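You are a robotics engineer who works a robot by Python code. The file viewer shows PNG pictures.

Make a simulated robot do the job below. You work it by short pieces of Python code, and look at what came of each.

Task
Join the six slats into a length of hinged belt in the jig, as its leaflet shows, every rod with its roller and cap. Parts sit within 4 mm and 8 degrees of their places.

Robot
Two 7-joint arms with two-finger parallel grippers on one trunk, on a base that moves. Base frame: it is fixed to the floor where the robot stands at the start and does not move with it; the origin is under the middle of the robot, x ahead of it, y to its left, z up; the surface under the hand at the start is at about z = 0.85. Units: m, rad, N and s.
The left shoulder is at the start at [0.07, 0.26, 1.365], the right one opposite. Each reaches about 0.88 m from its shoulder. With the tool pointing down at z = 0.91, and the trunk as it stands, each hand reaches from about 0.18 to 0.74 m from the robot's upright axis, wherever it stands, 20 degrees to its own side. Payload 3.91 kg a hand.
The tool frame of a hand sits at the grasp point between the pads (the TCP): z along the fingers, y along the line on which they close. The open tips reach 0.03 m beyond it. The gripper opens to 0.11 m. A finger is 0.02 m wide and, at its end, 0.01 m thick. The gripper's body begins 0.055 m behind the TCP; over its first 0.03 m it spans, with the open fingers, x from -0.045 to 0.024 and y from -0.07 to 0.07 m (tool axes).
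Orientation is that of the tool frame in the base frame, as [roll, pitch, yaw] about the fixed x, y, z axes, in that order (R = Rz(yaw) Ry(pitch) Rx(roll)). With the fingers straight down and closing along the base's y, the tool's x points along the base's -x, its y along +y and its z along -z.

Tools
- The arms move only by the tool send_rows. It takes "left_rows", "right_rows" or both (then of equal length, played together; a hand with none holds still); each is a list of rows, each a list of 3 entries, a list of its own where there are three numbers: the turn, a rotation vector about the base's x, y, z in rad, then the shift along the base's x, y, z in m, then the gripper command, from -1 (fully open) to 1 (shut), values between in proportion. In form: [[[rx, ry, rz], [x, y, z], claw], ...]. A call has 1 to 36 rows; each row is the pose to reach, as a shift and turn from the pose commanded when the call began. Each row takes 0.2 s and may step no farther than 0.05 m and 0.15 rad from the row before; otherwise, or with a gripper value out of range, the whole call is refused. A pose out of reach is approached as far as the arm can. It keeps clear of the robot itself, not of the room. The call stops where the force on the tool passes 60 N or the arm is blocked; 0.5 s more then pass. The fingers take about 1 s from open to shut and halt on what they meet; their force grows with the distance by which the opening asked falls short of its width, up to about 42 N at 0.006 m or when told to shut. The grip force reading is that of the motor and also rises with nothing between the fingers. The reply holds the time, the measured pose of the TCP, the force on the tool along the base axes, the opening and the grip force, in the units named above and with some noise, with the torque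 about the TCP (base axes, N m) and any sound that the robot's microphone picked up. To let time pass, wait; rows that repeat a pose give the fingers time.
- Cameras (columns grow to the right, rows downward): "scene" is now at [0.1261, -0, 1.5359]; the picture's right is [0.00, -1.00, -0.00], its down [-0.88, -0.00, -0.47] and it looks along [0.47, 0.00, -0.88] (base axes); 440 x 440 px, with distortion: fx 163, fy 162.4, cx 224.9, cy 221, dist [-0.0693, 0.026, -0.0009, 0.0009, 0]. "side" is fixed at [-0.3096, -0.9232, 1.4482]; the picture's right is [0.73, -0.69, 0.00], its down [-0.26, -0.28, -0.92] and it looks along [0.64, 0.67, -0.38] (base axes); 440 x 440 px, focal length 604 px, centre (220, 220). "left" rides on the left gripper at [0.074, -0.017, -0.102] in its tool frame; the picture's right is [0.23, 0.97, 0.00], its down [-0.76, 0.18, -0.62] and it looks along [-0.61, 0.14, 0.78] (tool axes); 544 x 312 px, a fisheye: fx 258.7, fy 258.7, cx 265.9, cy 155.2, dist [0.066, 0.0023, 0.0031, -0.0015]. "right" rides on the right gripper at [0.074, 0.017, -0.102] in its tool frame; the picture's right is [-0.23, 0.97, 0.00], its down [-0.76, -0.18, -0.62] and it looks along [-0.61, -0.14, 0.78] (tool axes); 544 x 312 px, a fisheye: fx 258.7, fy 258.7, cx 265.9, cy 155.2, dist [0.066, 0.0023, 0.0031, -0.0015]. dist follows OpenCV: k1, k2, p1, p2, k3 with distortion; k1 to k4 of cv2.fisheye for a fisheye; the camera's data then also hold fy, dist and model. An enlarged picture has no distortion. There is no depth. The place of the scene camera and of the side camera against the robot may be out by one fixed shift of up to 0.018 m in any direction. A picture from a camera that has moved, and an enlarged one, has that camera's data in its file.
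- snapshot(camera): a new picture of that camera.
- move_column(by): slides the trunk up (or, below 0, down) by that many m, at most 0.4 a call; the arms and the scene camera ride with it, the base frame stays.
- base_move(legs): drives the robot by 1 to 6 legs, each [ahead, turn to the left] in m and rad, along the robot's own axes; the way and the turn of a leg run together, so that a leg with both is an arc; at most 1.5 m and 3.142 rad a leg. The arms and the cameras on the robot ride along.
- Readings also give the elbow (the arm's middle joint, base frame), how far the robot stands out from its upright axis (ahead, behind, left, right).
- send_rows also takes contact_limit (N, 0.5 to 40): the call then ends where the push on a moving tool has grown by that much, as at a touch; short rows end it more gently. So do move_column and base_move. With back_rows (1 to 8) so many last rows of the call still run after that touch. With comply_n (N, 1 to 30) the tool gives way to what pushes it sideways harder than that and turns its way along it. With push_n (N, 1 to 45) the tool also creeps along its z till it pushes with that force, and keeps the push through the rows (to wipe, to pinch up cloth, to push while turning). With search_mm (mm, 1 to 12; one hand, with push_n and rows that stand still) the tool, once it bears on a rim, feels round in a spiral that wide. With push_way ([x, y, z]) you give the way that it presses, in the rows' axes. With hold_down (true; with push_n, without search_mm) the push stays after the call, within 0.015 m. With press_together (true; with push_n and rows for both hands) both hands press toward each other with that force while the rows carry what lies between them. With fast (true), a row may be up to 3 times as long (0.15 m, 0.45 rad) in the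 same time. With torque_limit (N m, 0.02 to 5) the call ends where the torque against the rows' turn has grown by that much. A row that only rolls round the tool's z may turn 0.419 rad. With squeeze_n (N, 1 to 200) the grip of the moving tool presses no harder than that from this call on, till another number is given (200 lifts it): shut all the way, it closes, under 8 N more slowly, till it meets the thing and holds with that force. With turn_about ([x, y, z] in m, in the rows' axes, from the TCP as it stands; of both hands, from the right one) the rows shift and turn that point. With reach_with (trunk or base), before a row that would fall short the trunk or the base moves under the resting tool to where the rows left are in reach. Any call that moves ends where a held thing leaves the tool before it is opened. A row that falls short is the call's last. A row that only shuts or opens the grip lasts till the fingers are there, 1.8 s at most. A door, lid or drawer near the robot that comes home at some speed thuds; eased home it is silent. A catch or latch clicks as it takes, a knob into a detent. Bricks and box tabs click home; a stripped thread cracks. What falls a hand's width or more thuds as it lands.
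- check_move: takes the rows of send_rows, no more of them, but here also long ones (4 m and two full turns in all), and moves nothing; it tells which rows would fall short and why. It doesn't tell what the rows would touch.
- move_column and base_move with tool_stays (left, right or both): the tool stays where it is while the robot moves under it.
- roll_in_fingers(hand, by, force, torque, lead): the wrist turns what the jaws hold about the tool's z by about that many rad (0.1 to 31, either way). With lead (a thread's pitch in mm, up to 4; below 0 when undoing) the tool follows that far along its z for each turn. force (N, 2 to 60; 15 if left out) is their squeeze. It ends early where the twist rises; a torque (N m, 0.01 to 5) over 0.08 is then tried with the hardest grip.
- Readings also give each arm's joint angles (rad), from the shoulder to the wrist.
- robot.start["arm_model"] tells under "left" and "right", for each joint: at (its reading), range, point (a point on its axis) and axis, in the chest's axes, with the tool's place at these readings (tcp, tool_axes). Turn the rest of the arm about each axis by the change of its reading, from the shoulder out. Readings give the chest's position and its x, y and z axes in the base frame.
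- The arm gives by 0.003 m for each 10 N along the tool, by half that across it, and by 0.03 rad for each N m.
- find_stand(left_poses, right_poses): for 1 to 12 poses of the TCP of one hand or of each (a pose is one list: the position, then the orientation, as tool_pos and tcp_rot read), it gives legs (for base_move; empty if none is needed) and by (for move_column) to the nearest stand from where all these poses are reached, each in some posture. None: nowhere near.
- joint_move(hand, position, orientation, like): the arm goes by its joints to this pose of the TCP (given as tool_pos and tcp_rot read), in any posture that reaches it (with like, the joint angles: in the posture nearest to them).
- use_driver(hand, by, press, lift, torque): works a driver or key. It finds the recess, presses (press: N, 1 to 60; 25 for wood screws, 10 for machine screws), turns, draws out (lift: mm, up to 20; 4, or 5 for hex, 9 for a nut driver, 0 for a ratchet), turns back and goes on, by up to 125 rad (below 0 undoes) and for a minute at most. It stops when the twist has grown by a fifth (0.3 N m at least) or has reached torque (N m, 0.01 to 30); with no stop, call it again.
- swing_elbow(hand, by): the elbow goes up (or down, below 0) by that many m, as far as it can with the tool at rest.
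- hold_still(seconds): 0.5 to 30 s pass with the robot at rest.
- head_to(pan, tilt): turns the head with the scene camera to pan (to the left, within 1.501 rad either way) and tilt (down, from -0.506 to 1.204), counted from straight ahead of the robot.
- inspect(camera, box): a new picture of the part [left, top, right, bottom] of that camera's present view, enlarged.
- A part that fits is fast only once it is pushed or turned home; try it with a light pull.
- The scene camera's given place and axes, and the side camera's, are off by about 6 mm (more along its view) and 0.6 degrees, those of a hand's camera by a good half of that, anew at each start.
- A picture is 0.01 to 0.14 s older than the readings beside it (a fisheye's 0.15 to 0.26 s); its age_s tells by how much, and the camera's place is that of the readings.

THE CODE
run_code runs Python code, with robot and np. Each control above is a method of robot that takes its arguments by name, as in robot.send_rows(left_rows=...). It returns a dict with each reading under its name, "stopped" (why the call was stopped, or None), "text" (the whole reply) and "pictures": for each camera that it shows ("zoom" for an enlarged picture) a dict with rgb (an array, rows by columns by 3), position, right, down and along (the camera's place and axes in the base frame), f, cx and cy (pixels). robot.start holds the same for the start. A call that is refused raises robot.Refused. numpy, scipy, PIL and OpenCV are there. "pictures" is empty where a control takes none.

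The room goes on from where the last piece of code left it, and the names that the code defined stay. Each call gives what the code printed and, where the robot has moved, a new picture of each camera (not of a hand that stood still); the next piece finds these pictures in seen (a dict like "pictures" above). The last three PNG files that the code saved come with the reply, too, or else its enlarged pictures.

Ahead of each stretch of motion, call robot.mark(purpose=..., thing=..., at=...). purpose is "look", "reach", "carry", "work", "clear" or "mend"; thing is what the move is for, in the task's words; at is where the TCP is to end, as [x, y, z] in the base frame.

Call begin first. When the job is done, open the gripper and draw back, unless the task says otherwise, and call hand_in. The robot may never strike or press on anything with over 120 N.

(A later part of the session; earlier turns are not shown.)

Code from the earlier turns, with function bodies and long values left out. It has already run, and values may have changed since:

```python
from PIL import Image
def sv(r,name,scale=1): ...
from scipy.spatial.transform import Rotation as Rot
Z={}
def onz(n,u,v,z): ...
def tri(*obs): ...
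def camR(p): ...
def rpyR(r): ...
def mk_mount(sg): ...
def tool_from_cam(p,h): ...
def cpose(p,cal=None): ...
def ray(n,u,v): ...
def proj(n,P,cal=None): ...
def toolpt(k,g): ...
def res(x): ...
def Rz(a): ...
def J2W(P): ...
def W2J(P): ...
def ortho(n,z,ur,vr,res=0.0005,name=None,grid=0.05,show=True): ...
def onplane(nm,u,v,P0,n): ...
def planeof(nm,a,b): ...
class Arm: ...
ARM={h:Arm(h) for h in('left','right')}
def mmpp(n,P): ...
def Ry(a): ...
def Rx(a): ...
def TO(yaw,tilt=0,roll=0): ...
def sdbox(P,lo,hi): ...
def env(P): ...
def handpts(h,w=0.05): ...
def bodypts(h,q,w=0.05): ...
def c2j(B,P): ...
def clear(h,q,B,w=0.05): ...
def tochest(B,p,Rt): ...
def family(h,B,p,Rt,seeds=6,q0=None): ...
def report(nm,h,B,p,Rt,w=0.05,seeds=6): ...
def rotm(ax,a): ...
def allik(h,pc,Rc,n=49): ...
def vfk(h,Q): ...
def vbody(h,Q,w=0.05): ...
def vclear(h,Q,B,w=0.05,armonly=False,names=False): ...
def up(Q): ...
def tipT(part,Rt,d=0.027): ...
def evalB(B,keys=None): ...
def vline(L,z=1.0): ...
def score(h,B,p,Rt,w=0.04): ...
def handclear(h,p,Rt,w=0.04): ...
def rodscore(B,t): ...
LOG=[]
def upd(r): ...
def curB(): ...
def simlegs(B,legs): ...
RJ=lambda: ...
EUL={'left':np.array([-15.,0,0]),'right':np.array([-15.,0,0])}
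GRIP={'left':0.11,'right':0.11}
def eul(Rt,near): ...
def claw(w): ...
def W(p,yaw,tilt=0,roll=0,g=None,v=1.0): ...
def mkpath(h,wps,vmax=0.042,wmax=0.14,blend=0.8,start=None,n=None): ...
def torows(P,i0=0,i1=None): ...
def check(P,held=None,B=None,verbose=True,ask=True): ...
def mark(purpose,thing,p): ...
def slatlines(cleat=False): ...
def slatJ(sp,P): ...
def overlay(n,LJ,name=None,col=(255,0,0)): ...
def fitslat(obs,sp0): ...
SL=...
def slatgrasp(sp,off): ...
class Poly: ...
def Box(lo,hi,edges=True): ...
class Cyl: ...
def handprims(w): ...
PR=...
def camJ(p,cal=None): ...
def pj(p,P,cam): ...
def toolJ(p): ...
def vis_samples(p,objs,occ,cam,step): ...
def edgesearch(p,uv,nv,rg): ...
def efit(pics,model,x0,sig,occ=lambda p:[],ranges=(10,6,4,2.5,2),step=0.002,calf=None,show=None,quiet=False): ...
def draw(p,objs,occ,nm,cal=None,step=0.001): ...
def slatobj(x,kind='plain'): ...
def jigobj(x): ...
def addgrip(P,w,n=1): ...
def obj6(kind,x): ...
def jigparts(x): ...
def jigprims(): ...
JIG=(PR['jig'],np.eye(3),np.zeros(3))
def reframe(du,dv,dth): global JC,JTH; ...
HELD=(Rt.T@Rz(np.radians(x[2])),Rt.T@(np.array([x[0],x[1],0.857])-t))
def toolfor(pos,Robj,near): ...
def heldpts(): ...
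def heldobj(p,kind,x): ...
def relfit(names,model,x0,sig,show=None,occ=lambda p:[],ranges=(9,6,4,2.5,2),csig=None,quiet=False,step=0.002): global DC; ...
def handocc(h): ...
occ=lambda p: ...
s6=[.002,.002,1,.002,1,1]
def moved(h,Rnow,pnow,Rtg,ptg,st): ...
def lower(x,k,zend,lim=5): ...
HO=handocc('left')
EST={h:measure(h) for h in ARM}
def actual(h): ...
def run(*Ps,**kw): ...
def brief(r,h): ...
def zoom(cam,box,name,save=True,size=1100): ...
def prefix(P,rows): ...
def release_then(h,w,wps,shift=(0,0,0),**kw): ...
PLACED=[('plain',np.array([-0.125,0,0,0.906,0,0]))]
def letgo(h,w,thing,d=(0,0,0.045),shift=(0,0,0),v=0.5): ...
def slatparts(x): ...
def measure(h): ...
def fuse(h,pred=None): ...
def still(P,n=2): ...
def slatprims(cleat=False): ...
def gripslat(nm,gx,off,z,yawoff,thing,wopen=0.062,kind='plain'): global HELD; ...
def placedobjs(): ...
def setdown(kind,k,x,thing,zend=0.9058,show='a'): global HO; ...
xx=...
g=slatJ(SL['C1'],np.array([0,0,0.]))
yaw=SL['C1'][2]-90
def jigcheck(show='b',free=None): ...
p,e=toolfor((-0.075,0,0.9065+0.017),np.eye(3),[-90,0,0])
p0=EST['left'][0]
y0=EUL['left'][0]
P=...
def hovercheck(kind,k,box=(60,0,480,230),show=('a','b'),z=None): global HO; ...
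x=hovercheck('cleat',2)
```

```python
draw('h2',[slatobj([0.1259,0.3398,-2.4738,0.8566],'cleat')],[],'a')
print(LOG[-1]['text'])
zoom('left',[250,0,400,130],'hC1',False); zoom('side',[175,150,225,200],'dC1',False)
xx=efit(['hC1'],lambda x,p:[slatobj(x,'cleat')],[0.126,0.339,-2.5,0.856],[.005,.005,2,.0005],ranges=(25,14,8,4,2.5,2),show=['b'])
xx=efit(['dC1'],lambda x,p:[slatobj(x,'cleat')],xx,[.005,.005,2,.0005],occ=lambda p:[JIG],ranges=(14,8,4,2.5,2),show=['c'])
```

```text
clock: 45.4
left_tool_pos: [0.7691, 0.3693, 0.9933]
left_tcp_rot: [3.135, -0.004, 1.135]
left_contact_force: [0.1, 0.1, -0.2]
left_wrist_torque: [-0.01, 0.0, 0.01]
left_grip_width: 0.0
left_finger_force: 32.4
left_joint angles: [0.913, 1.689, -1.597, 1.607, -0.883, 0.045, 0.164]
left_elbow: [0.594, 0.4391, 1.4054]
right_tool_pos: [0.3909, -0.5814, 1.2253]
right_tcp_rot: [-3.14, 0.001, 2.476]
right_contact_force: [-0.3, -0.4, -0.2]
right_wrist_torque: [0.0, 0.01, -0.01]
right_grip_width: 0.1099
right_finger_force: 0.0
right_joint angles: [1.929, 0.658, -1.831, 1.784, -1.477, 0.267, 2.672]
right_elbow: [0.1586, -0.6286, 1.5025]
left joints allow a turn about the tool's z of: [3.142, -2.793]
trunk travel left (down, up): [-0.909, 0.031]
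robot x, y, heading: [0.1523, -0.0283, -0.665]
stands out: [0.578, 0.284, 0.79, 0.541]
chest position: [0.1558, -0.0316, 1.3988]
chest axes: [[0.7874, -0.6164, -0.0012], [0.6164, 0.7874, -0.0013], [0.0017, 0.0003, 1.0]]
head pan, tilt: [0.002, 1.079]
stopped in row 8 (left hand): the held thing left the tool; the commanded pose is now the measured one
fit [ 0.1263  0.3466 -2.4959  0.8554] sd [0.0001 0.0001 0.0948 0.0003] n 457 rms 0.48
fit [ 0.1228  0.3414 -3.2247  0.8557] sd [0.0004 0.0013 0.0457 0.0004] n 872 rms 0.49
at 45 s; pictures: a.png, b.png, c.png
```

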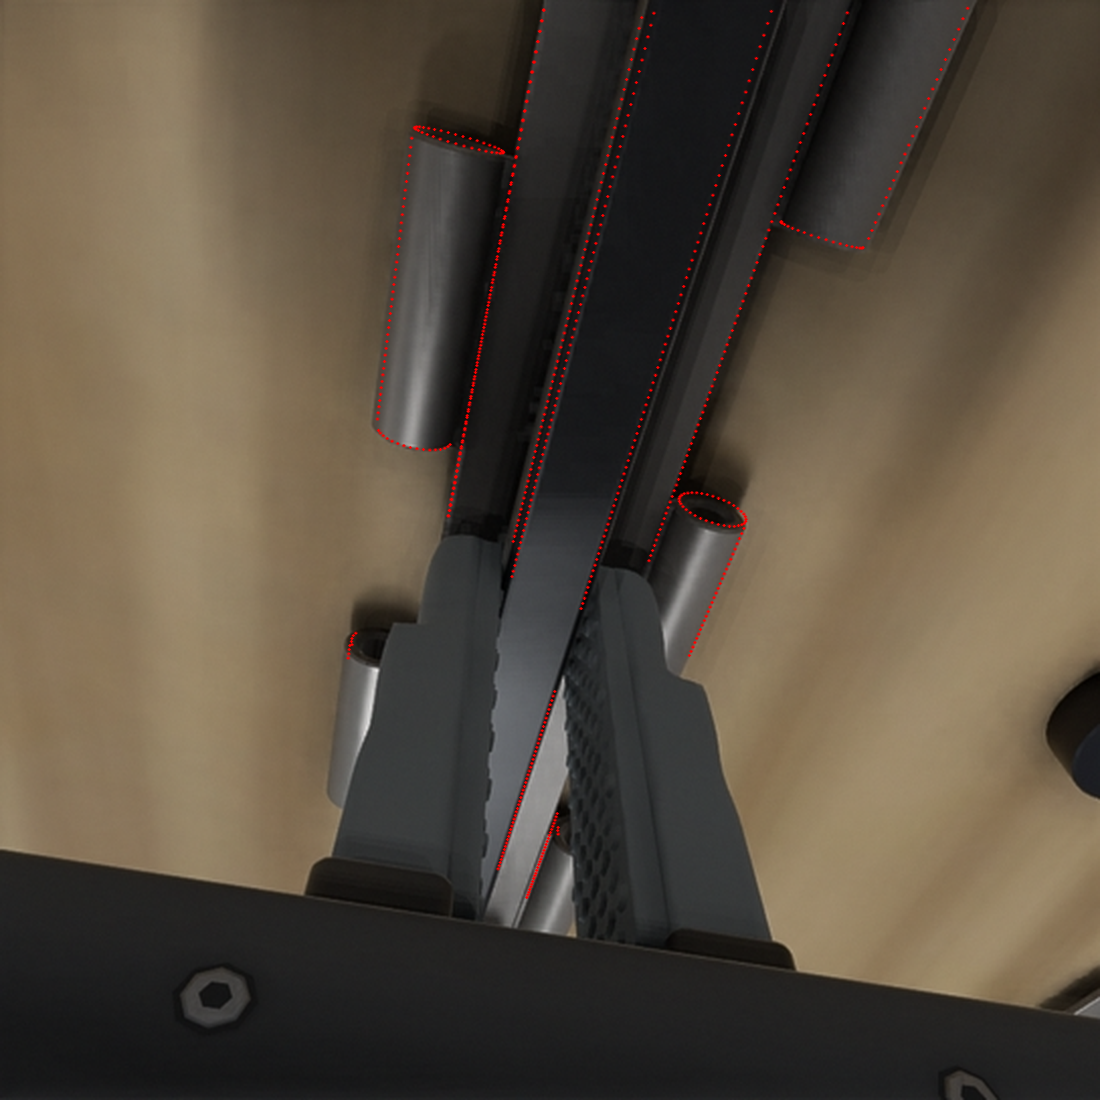

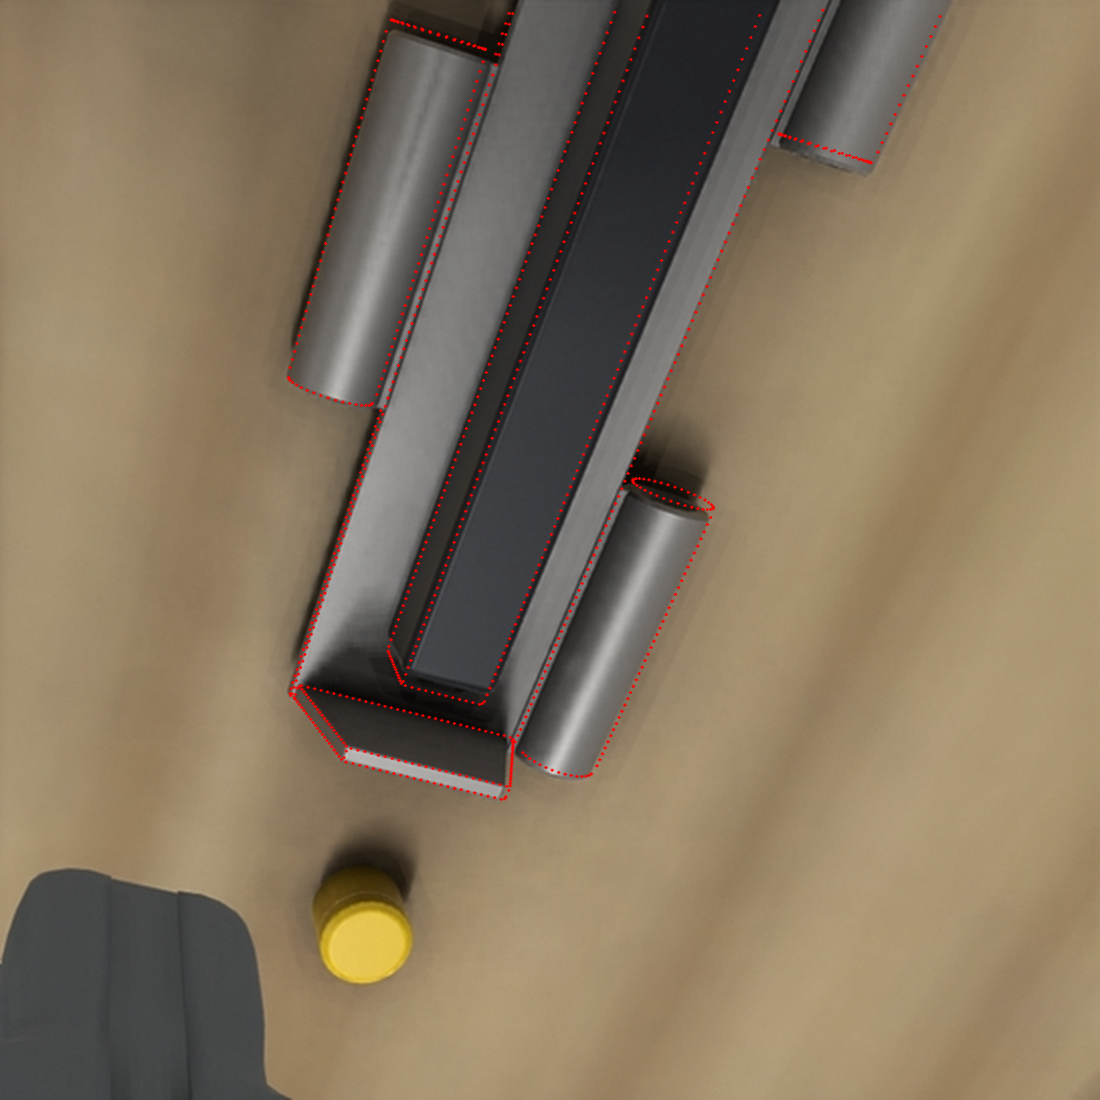

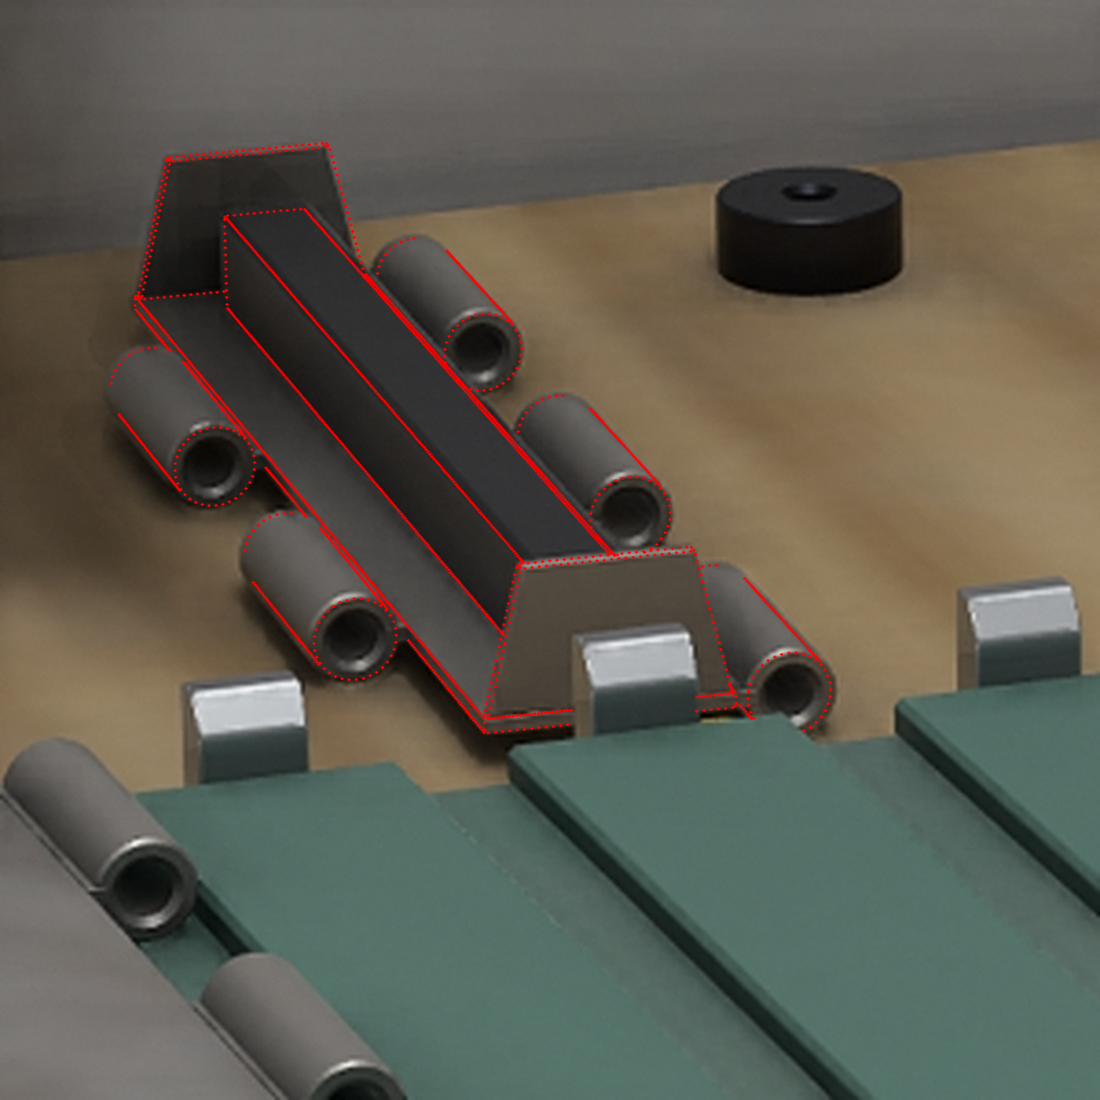

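```python
PR['cleat'][-1]=Box((-0.0068,-0.089,0.001),(0.0068,0.089,0.015))
g=np.array([0.1268,0.3395,0.8885]); yaw=-93.0
P=mkpath('left',[W(g+[-0.005,-0.008,0.075],yaw,g=0.022),W(g+[0,0,0.03],yaw,g=0.022)]); still(P)
mark('mend','cleated slat 2',g+[0,0,0.03]); run(P)
zoom('left',[130,0,410,230],'h1',False)
x=efit(['h1'],lambda x,p:[slatobj(x,'cleat')],[0.127,0.3395,-3,0.8566],[.003,.003,1,.001],show=['a'],ranges=(14,10,6,4,2.5,2))
zoom('side',[165,135,225,195],'b')
```

```text
t=47.2 stop: None F [-0.3 -0.6  0.1] T [-0.06  0.03 -0.01] w 0.0225 gf 0.0 q [ 0.8   1.37 -1.64  0.88 -0.79  0.37 -0.11] elb [-0.036  0.214  1.322] zc 1.3989 []
  at [0.1246 0.3384 0.9202] [-92.83   0.     0.21] innov [-2.2 -1.1  1.7 -0.  -0.2  0.2] to go mm [ 2.2  1.1 -1.7]
fit [ 0.1234  0.34   -3.1595  0.857 ] sd [0.0001 0.0001 0.0513 0.0003] n 514 rms 0.43
at 47 s; pictures: scene, left, side, a.png, b.png
```

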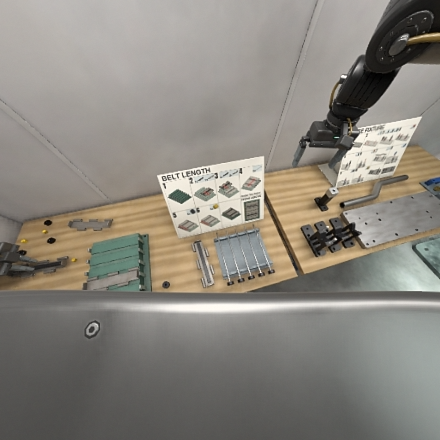

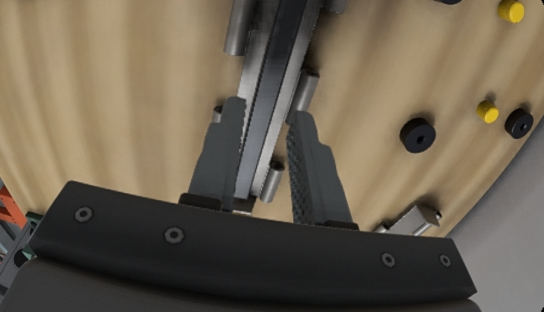

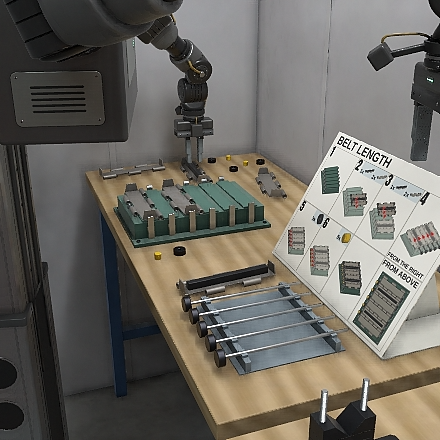

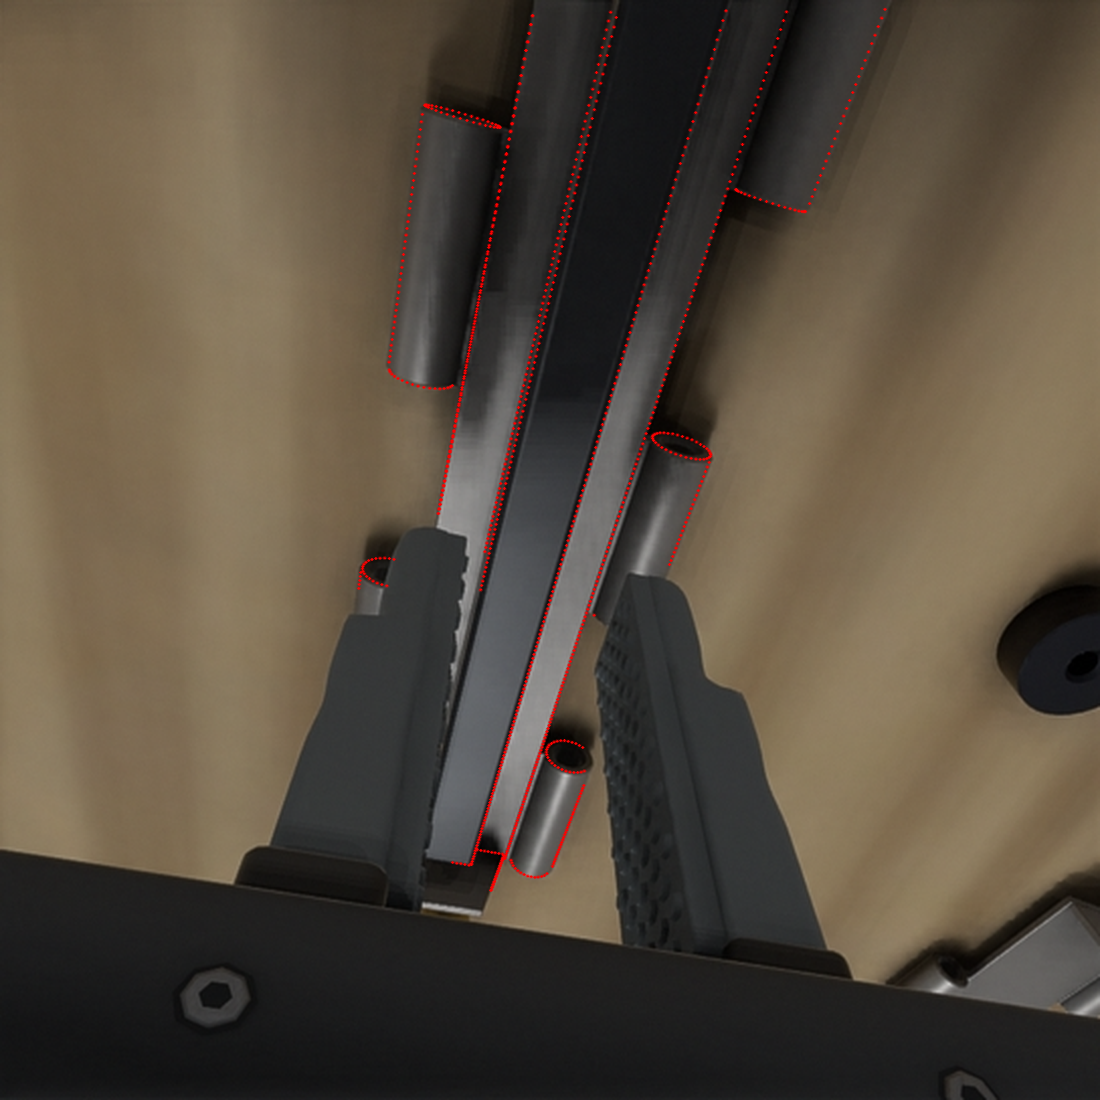

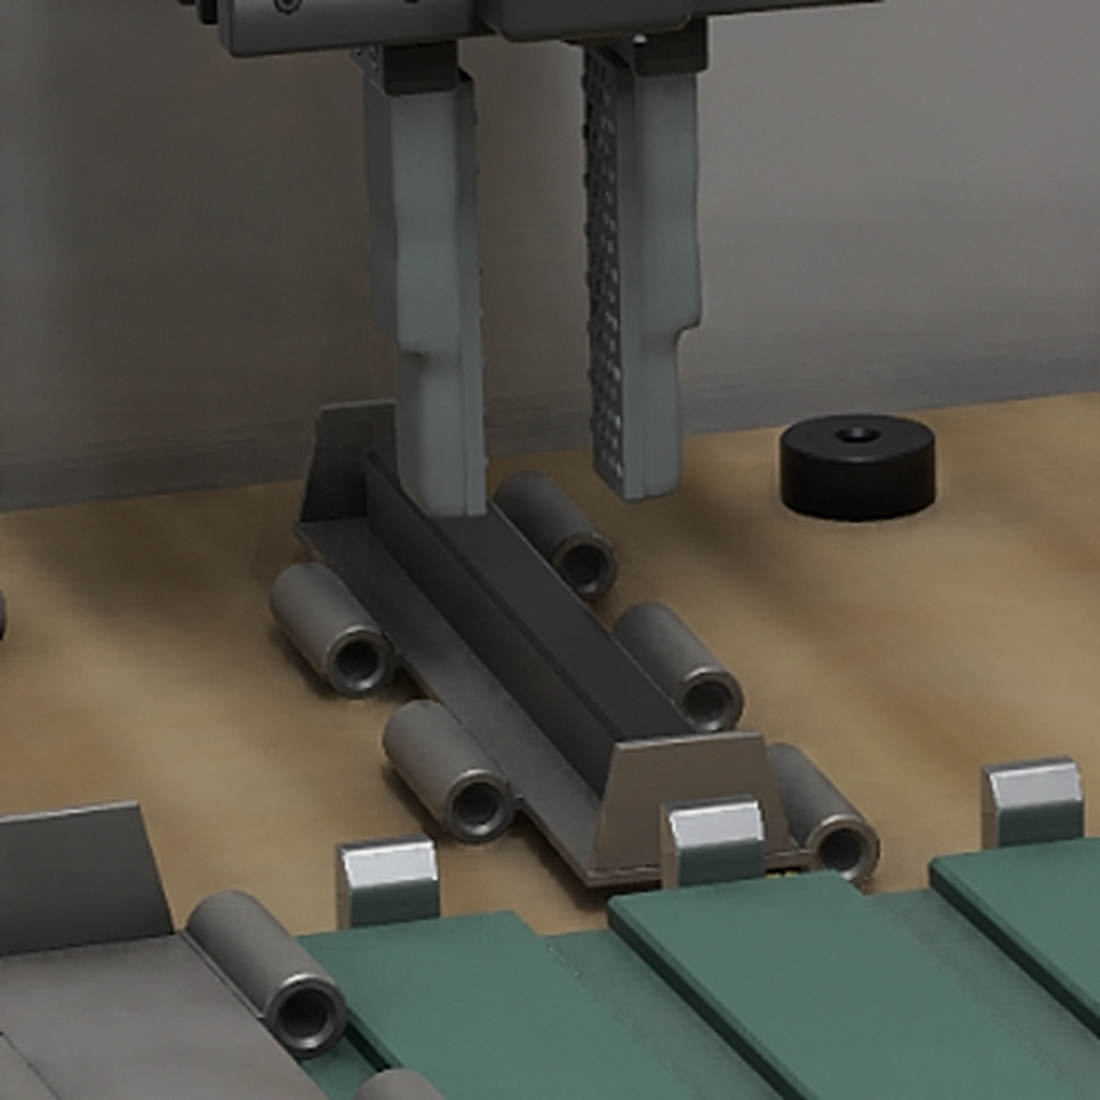

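```python
SL['C1']=x[:3].copy()
g=slatJ(SL['C1'],np.array([-0.0017,0,0.])); g[2]=0.8888; yaw=SL['C1'][2]-90
P=mkpath('left',[W(g+[0,0,0.018],yaw,g=0.021,v=0.3),W(g,yaw,v=0.12)],blend=0.5)
mark('mend','cleated slat 2',g); r=run(P,contact_limit=8)
zoom('side',[165,135,225,195],'b')
```

```text
t=49.0 stop: None F [-1.6 -0.3  2.9] T [ 0.02 -0.04 -0.01] w 0.0212 gf 0.1 q [ 0.73  1.28 -1.66  0.74 -0.73  0.43 -0.12] elb [-0.02   0.198  1.294] zc 1.3992 []
  at [0.1219 0.341  0.8898] [-93.18   0.06  -0.26] innov [ 0.2  1.   1.   0.1  0.3 -0. ] to go mm [-0.2 -1.  -1. ]
at 49 s; pictures: scene, left, side, b.png
```

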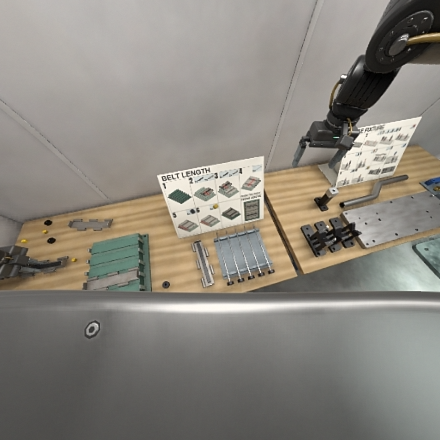

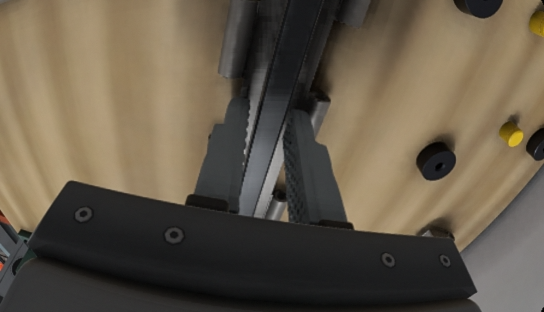

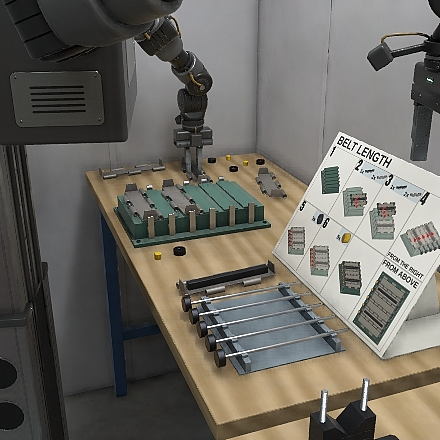

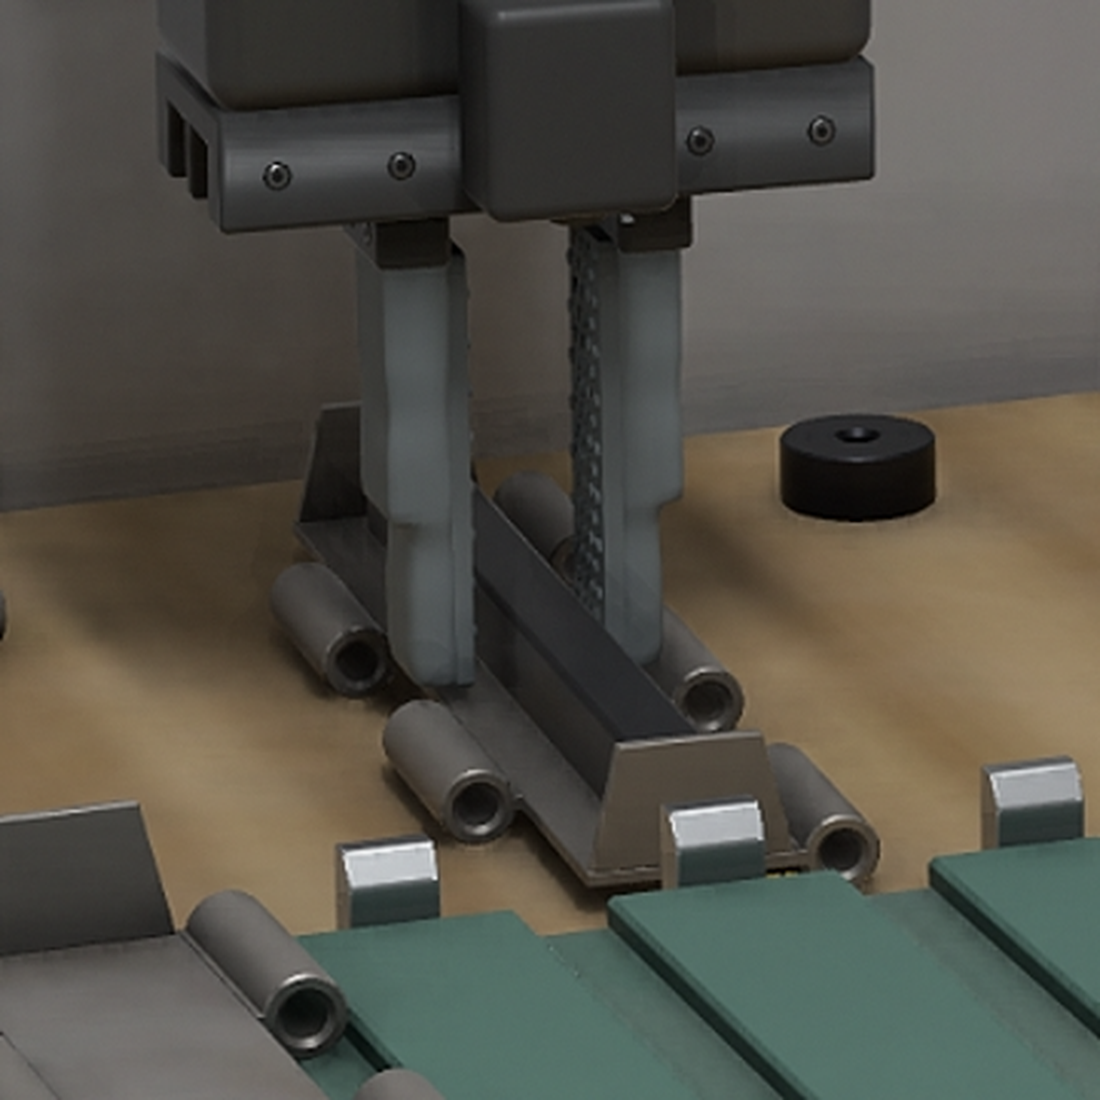

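```python
def shut_then(h,wps,w=0.0,**kw):
    p0,R0=EST[h]; e=eul(R0,EUL[h]); GRIP[h]=w; P=mkpath(h,wps,**kw); return prefix(P,[np.r_[p0,e,w]])
p0=EST['left'][0]
P=shut_then('left',[W(p0+[0,0,0.03],*EUL['left'],v=0.2)],blend=0.7); still(P)
mark('carry','cleated slat 2',p0+[0,0,0.03]); r=run(P)
zoom('side',[165,135,225,195],'b'); zoom('left',[130,0,410,230],'h2',False)
x=efit(['h2'],lambda x,p:[obj6('cleat',x)],[0.122,0.341,-3.1,0.886,0,0],[.003,.003,1,.002,1,1],show=['a'])
```

```text
t=51.9 stop: None F [ 0.4 -1.  -3.7] T [0.   0.02 0.01] w 0.0135 gf 41.6 q [ 0.79  1.37 -1.63  0.87 -0.8   0.37 -0.13] elb [-0.031  0.211  1.324] zc 1.3986 []
  at [0.1227 0.3408 0.9183] [-93.18  -0.06  -0.26] innov [ 0.7 -0.2 -1.5 -0.1  0.   0. ] to go mm [-0.7  0.2  1.5]
fit [ 0.1224  0.3401 -3.088   0.8876 -0.166  -0.5506] sd [0.0001 0.0001 0.0869 0.0004 0.225  0.4101] n 349 rms 0.45
at 52 s; pictures: scene, left, side, b.png, a.png
```

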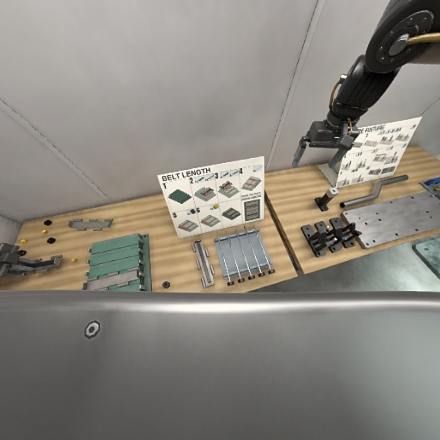

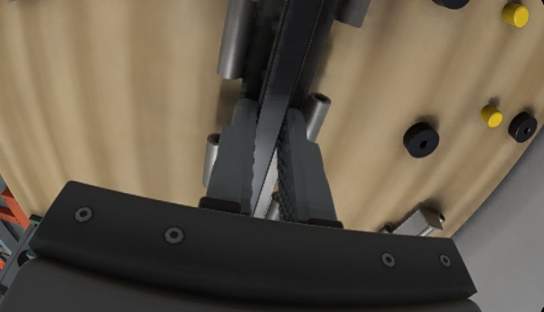

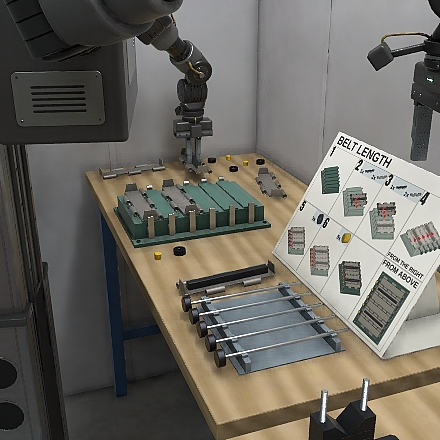

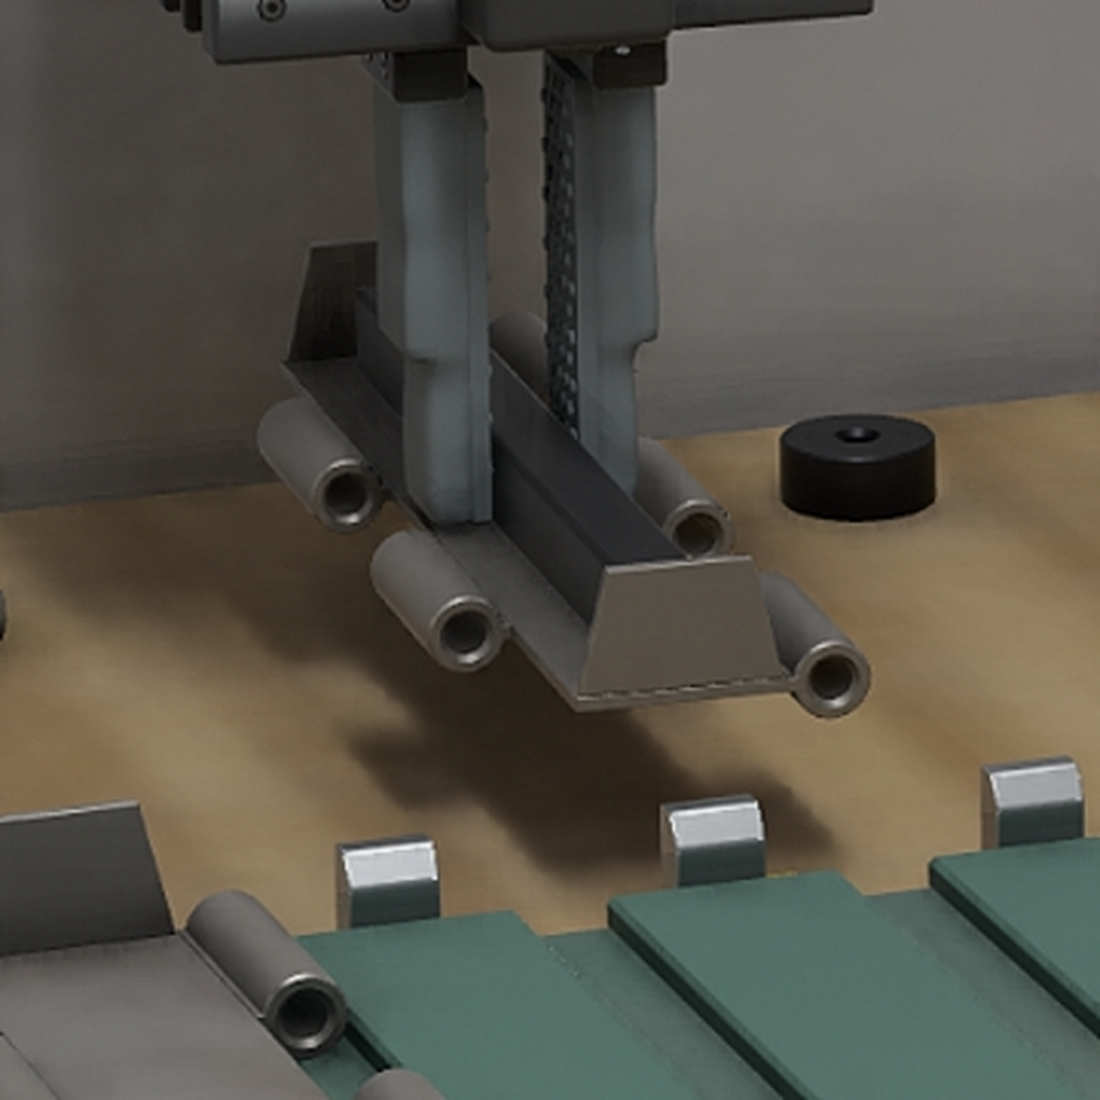

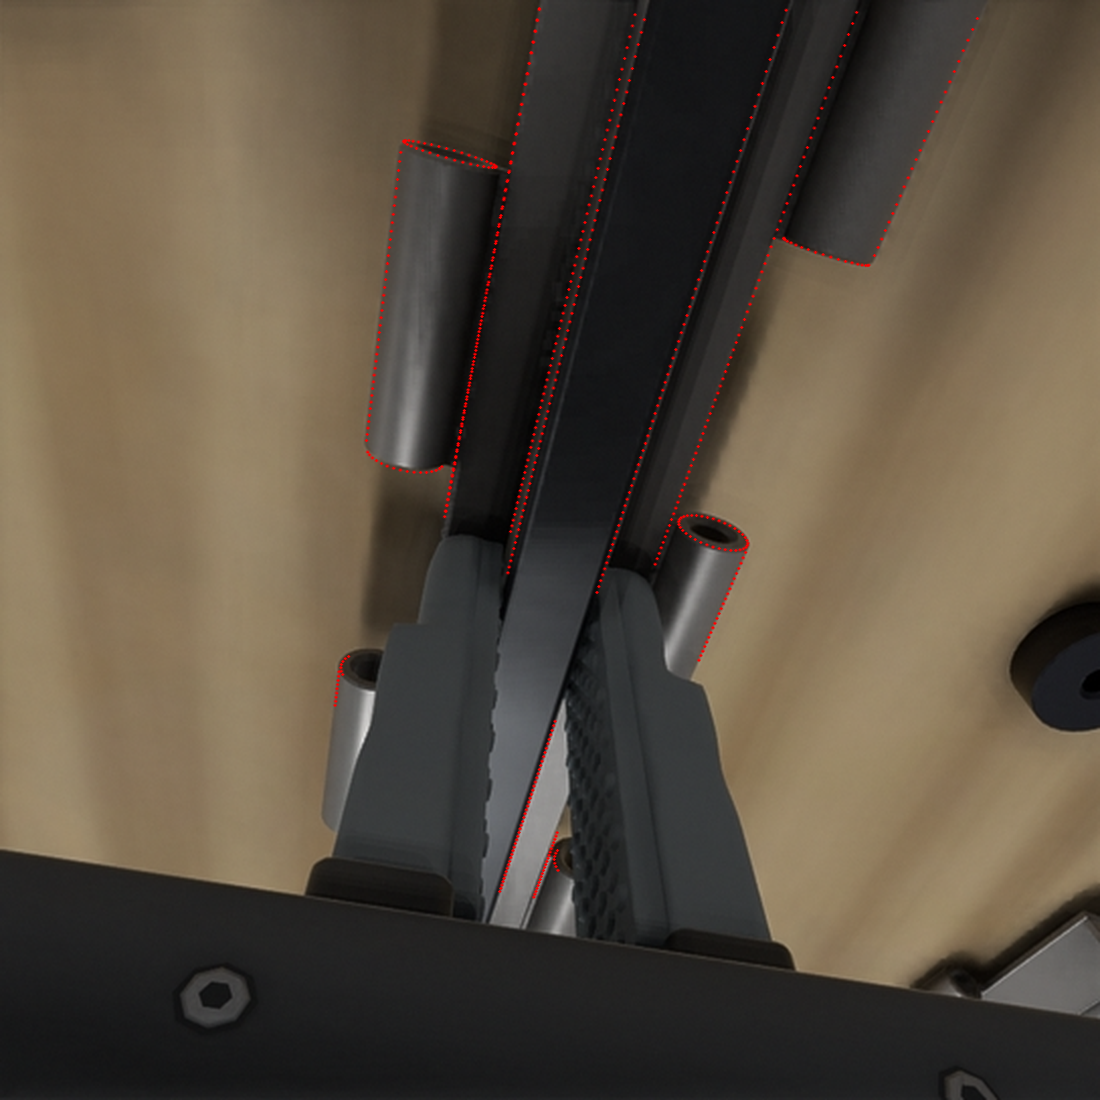

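```python
t,Rt=EST['left']; HELD=(Rt.T@Rz(np.radians(x[2])),Rt.T@(np.array([x[0],x[1],0.8855])-t)); print(HELD[1])
p,e=toolfor((-0.075,0,0.9065+0.017),np.eye(3),[-90,0,0]); print(p,e)
p0=EST['left'][0]; y0=EUL['left'][0]
P=mkpath('left',[W(p0+[-0.015,-0.02,0.065],y0,v=0.6),W(p+[0.01,0.03,0.03],*e,v=0.8),W(p+[0,0,0.02],*e,v=0.6),W(p,*e,v=0.4)]); still(P); check(P,heldpts(),ask=False)
mark('carry','cleated slat 2',p); r=run(P)
if not r['stopped']: x=hovercheck('cleat',2)
```

```text
[-0.0006 -0.0001  0.0328]
[-0.0748  0.0007  0.9563] [-90.09    -0.0573  -0.2631]
left rows 20 nmin (11, 14) arm best/track/worst [('0.124', 'wallL', '0'), ('0.124', 'wallL', '0'), ('0.091', 'wallL', '0')] hand ('0.061', 'wallL', '0') held ('0.013', 'jig', '17') qend [-0.13  1.37 -0.74  2.44 -1.1  -0.77  1.  ] j7 -0.12..1.04 | 
 t=56.0 stop: None F [ 1.  -0.3 -4.2] T [ 0.03 -0.02  0.  ] w 0.0135 gf 41.4 q [ 0.85  1.43 -1.87  2.45 -0.84 -0.79  0.98] elb [-0.052  0.221  1.333] zc 1.3945 []
  at [-0.0752  0.0002  0.9567] [-90.2   -0.11  -0.32] innov [-0.4 -0.4  0.4 -0.1  0.1 -0.1] to go mm [ 0.4  0.4 -0.4]
pred [-0.0754 -0.0004 -0.1087  0.9239  0.0574 -0.0572]
rel [-0.0767 -0.0017 -0.0375  0.9251  0.1557 -0.0738 -0.1243  0.0002 -0.14   -0.0254 -0.0005  0.0709] dcam {'left': [-1.8, 0.5, -0.0, -2.6, 2.1, -0.6], 'side': [-0.1, 0.1, 0.5, 0.1, -0.0, -0.2]}
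at 56 s; pictures: scene, left, side, a.png, b.png
```

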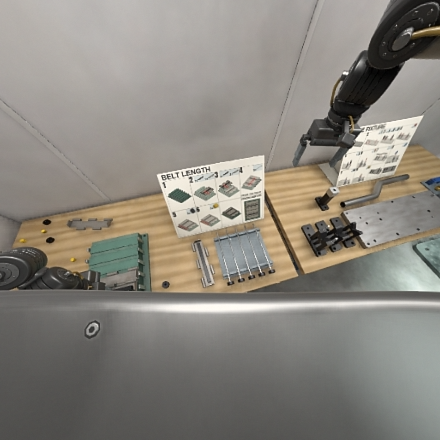

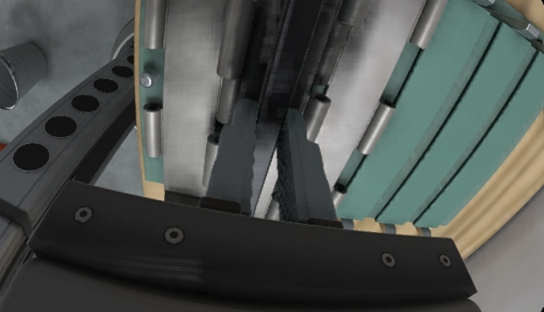

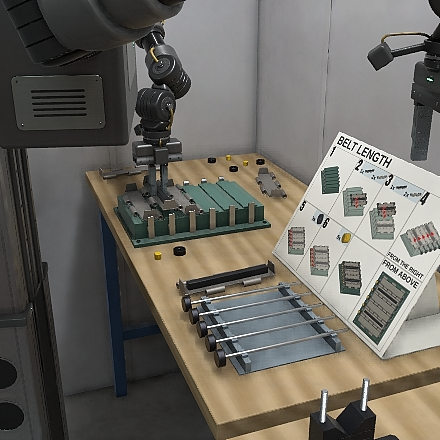

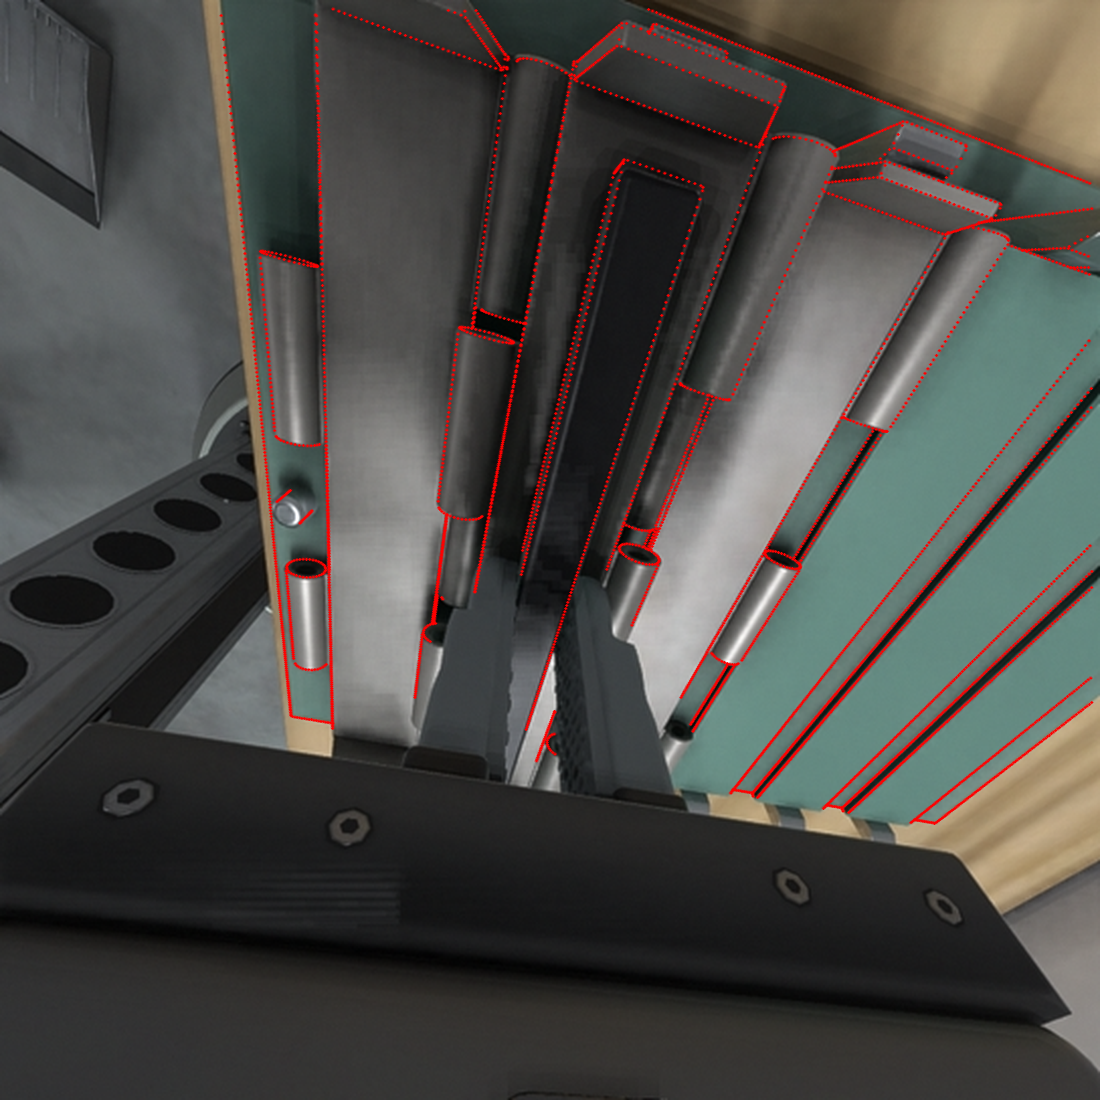

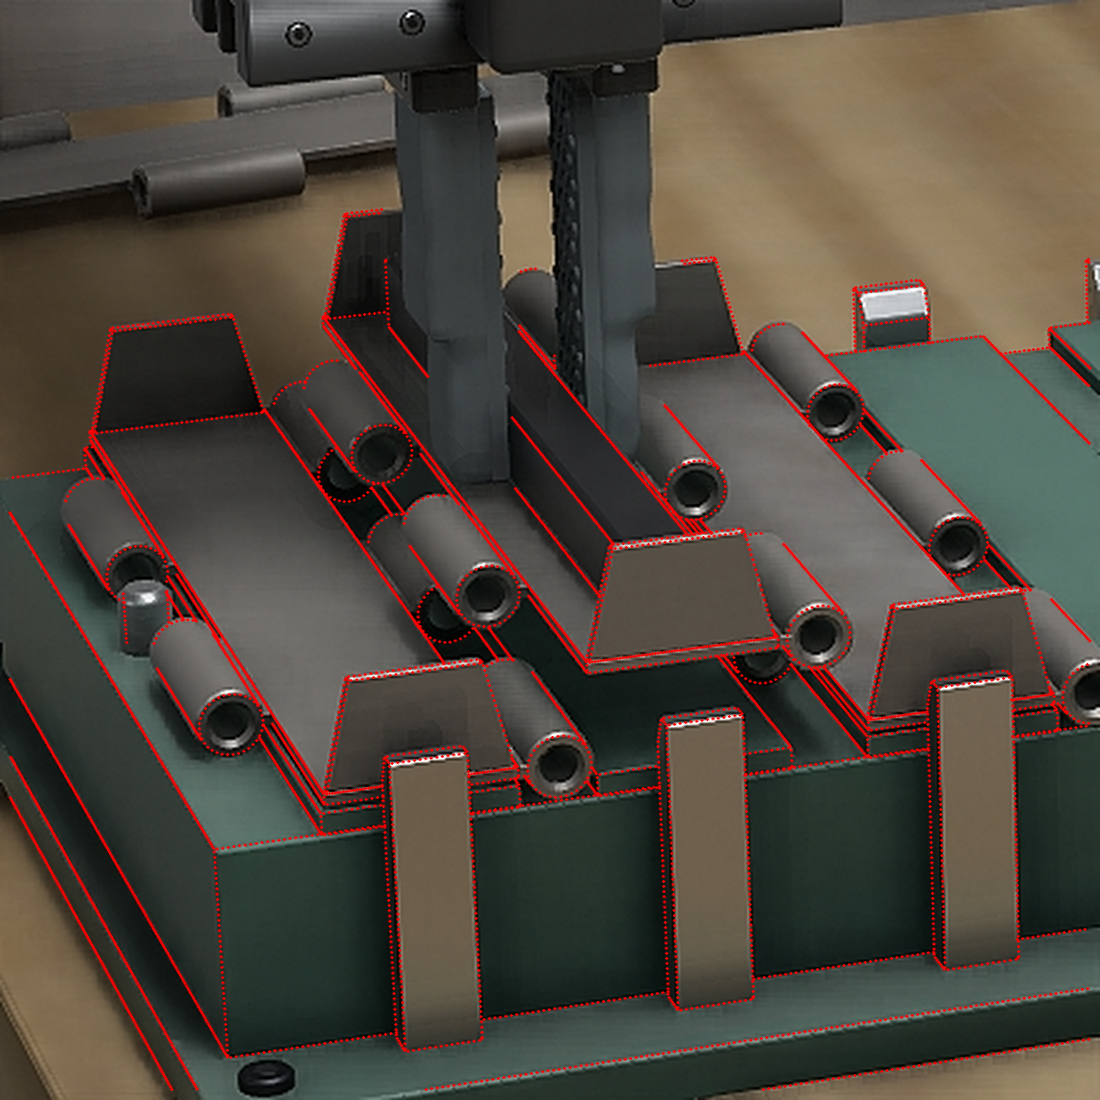

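```python
def lower(x,k,zend,tg=None):
    _,Rn,pn=obj6('plain',x); st=actual('left'); uk=(k-3.5)*0.05; tg=tg or (uk,0)
    p1,e1=moved('left',Rn,pn,np.eye(3),(*tg,min(0.9212,x[3])),st); p2,e2=moved('left',Rn,pn,np.eye(3),(*tg,zend),st)
    P=mkpath('left',[W(p1,*e1,v=0.06),W(p2,*e2,v=0.08)],blend=0.3,start=st)
    return P,p2
def setdown(kind,k,x,thing,zend=0.9058,show='a',tg=None,lim=6):
    global HO
    x=x.copy(); x[4]=0; P,p2=lower(x,k,zend,tg); mark('carry',thing,p2); r=run(P,contact_limit=lim)
    return hovercheck(kind,k,show=(None,show))
x=setdown('cleat',2,x,'cleated slat 2',0.9058,tg=(-0.0749,-0.00015))
```

```text
t=58.1 stop: None F [-0.9 -1.  -1.9] T [-0.04 -0.06 -0.01] w 0.0135 gf 41.9 q [ 0.8   1.41 -1.88  2.4  -0.76 -0.79  0.91] elb [-0.05   0.221  1.324] zc 1.394 []
  at [-0.0733  0.0022  0.9392] [-90.08  -0.06  -0.26] innov [ 0.1  0.5  1.8 -0.  -0.1  0.1] to go mm [-0.1 -0.5 -1.8]
pred [-0.0735  0.0016  0.006   0.9064  0.     -0.    ]
rel [-0.0744 -0.0004  0.0047  0.9068 -0.1891  0.0431 -0.1244  0.0004 -0.0959 -0.025  -0.0003 -0.0873] dcam {'left': [-1.5, 0.6, 1.4, -1.5, 1.0, 0.2], 'side': [0.1, 0.0, 0.4, 0.0, -0.1, -0.2]}
at 58 s; pictures: scene, left, side, a.png
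```

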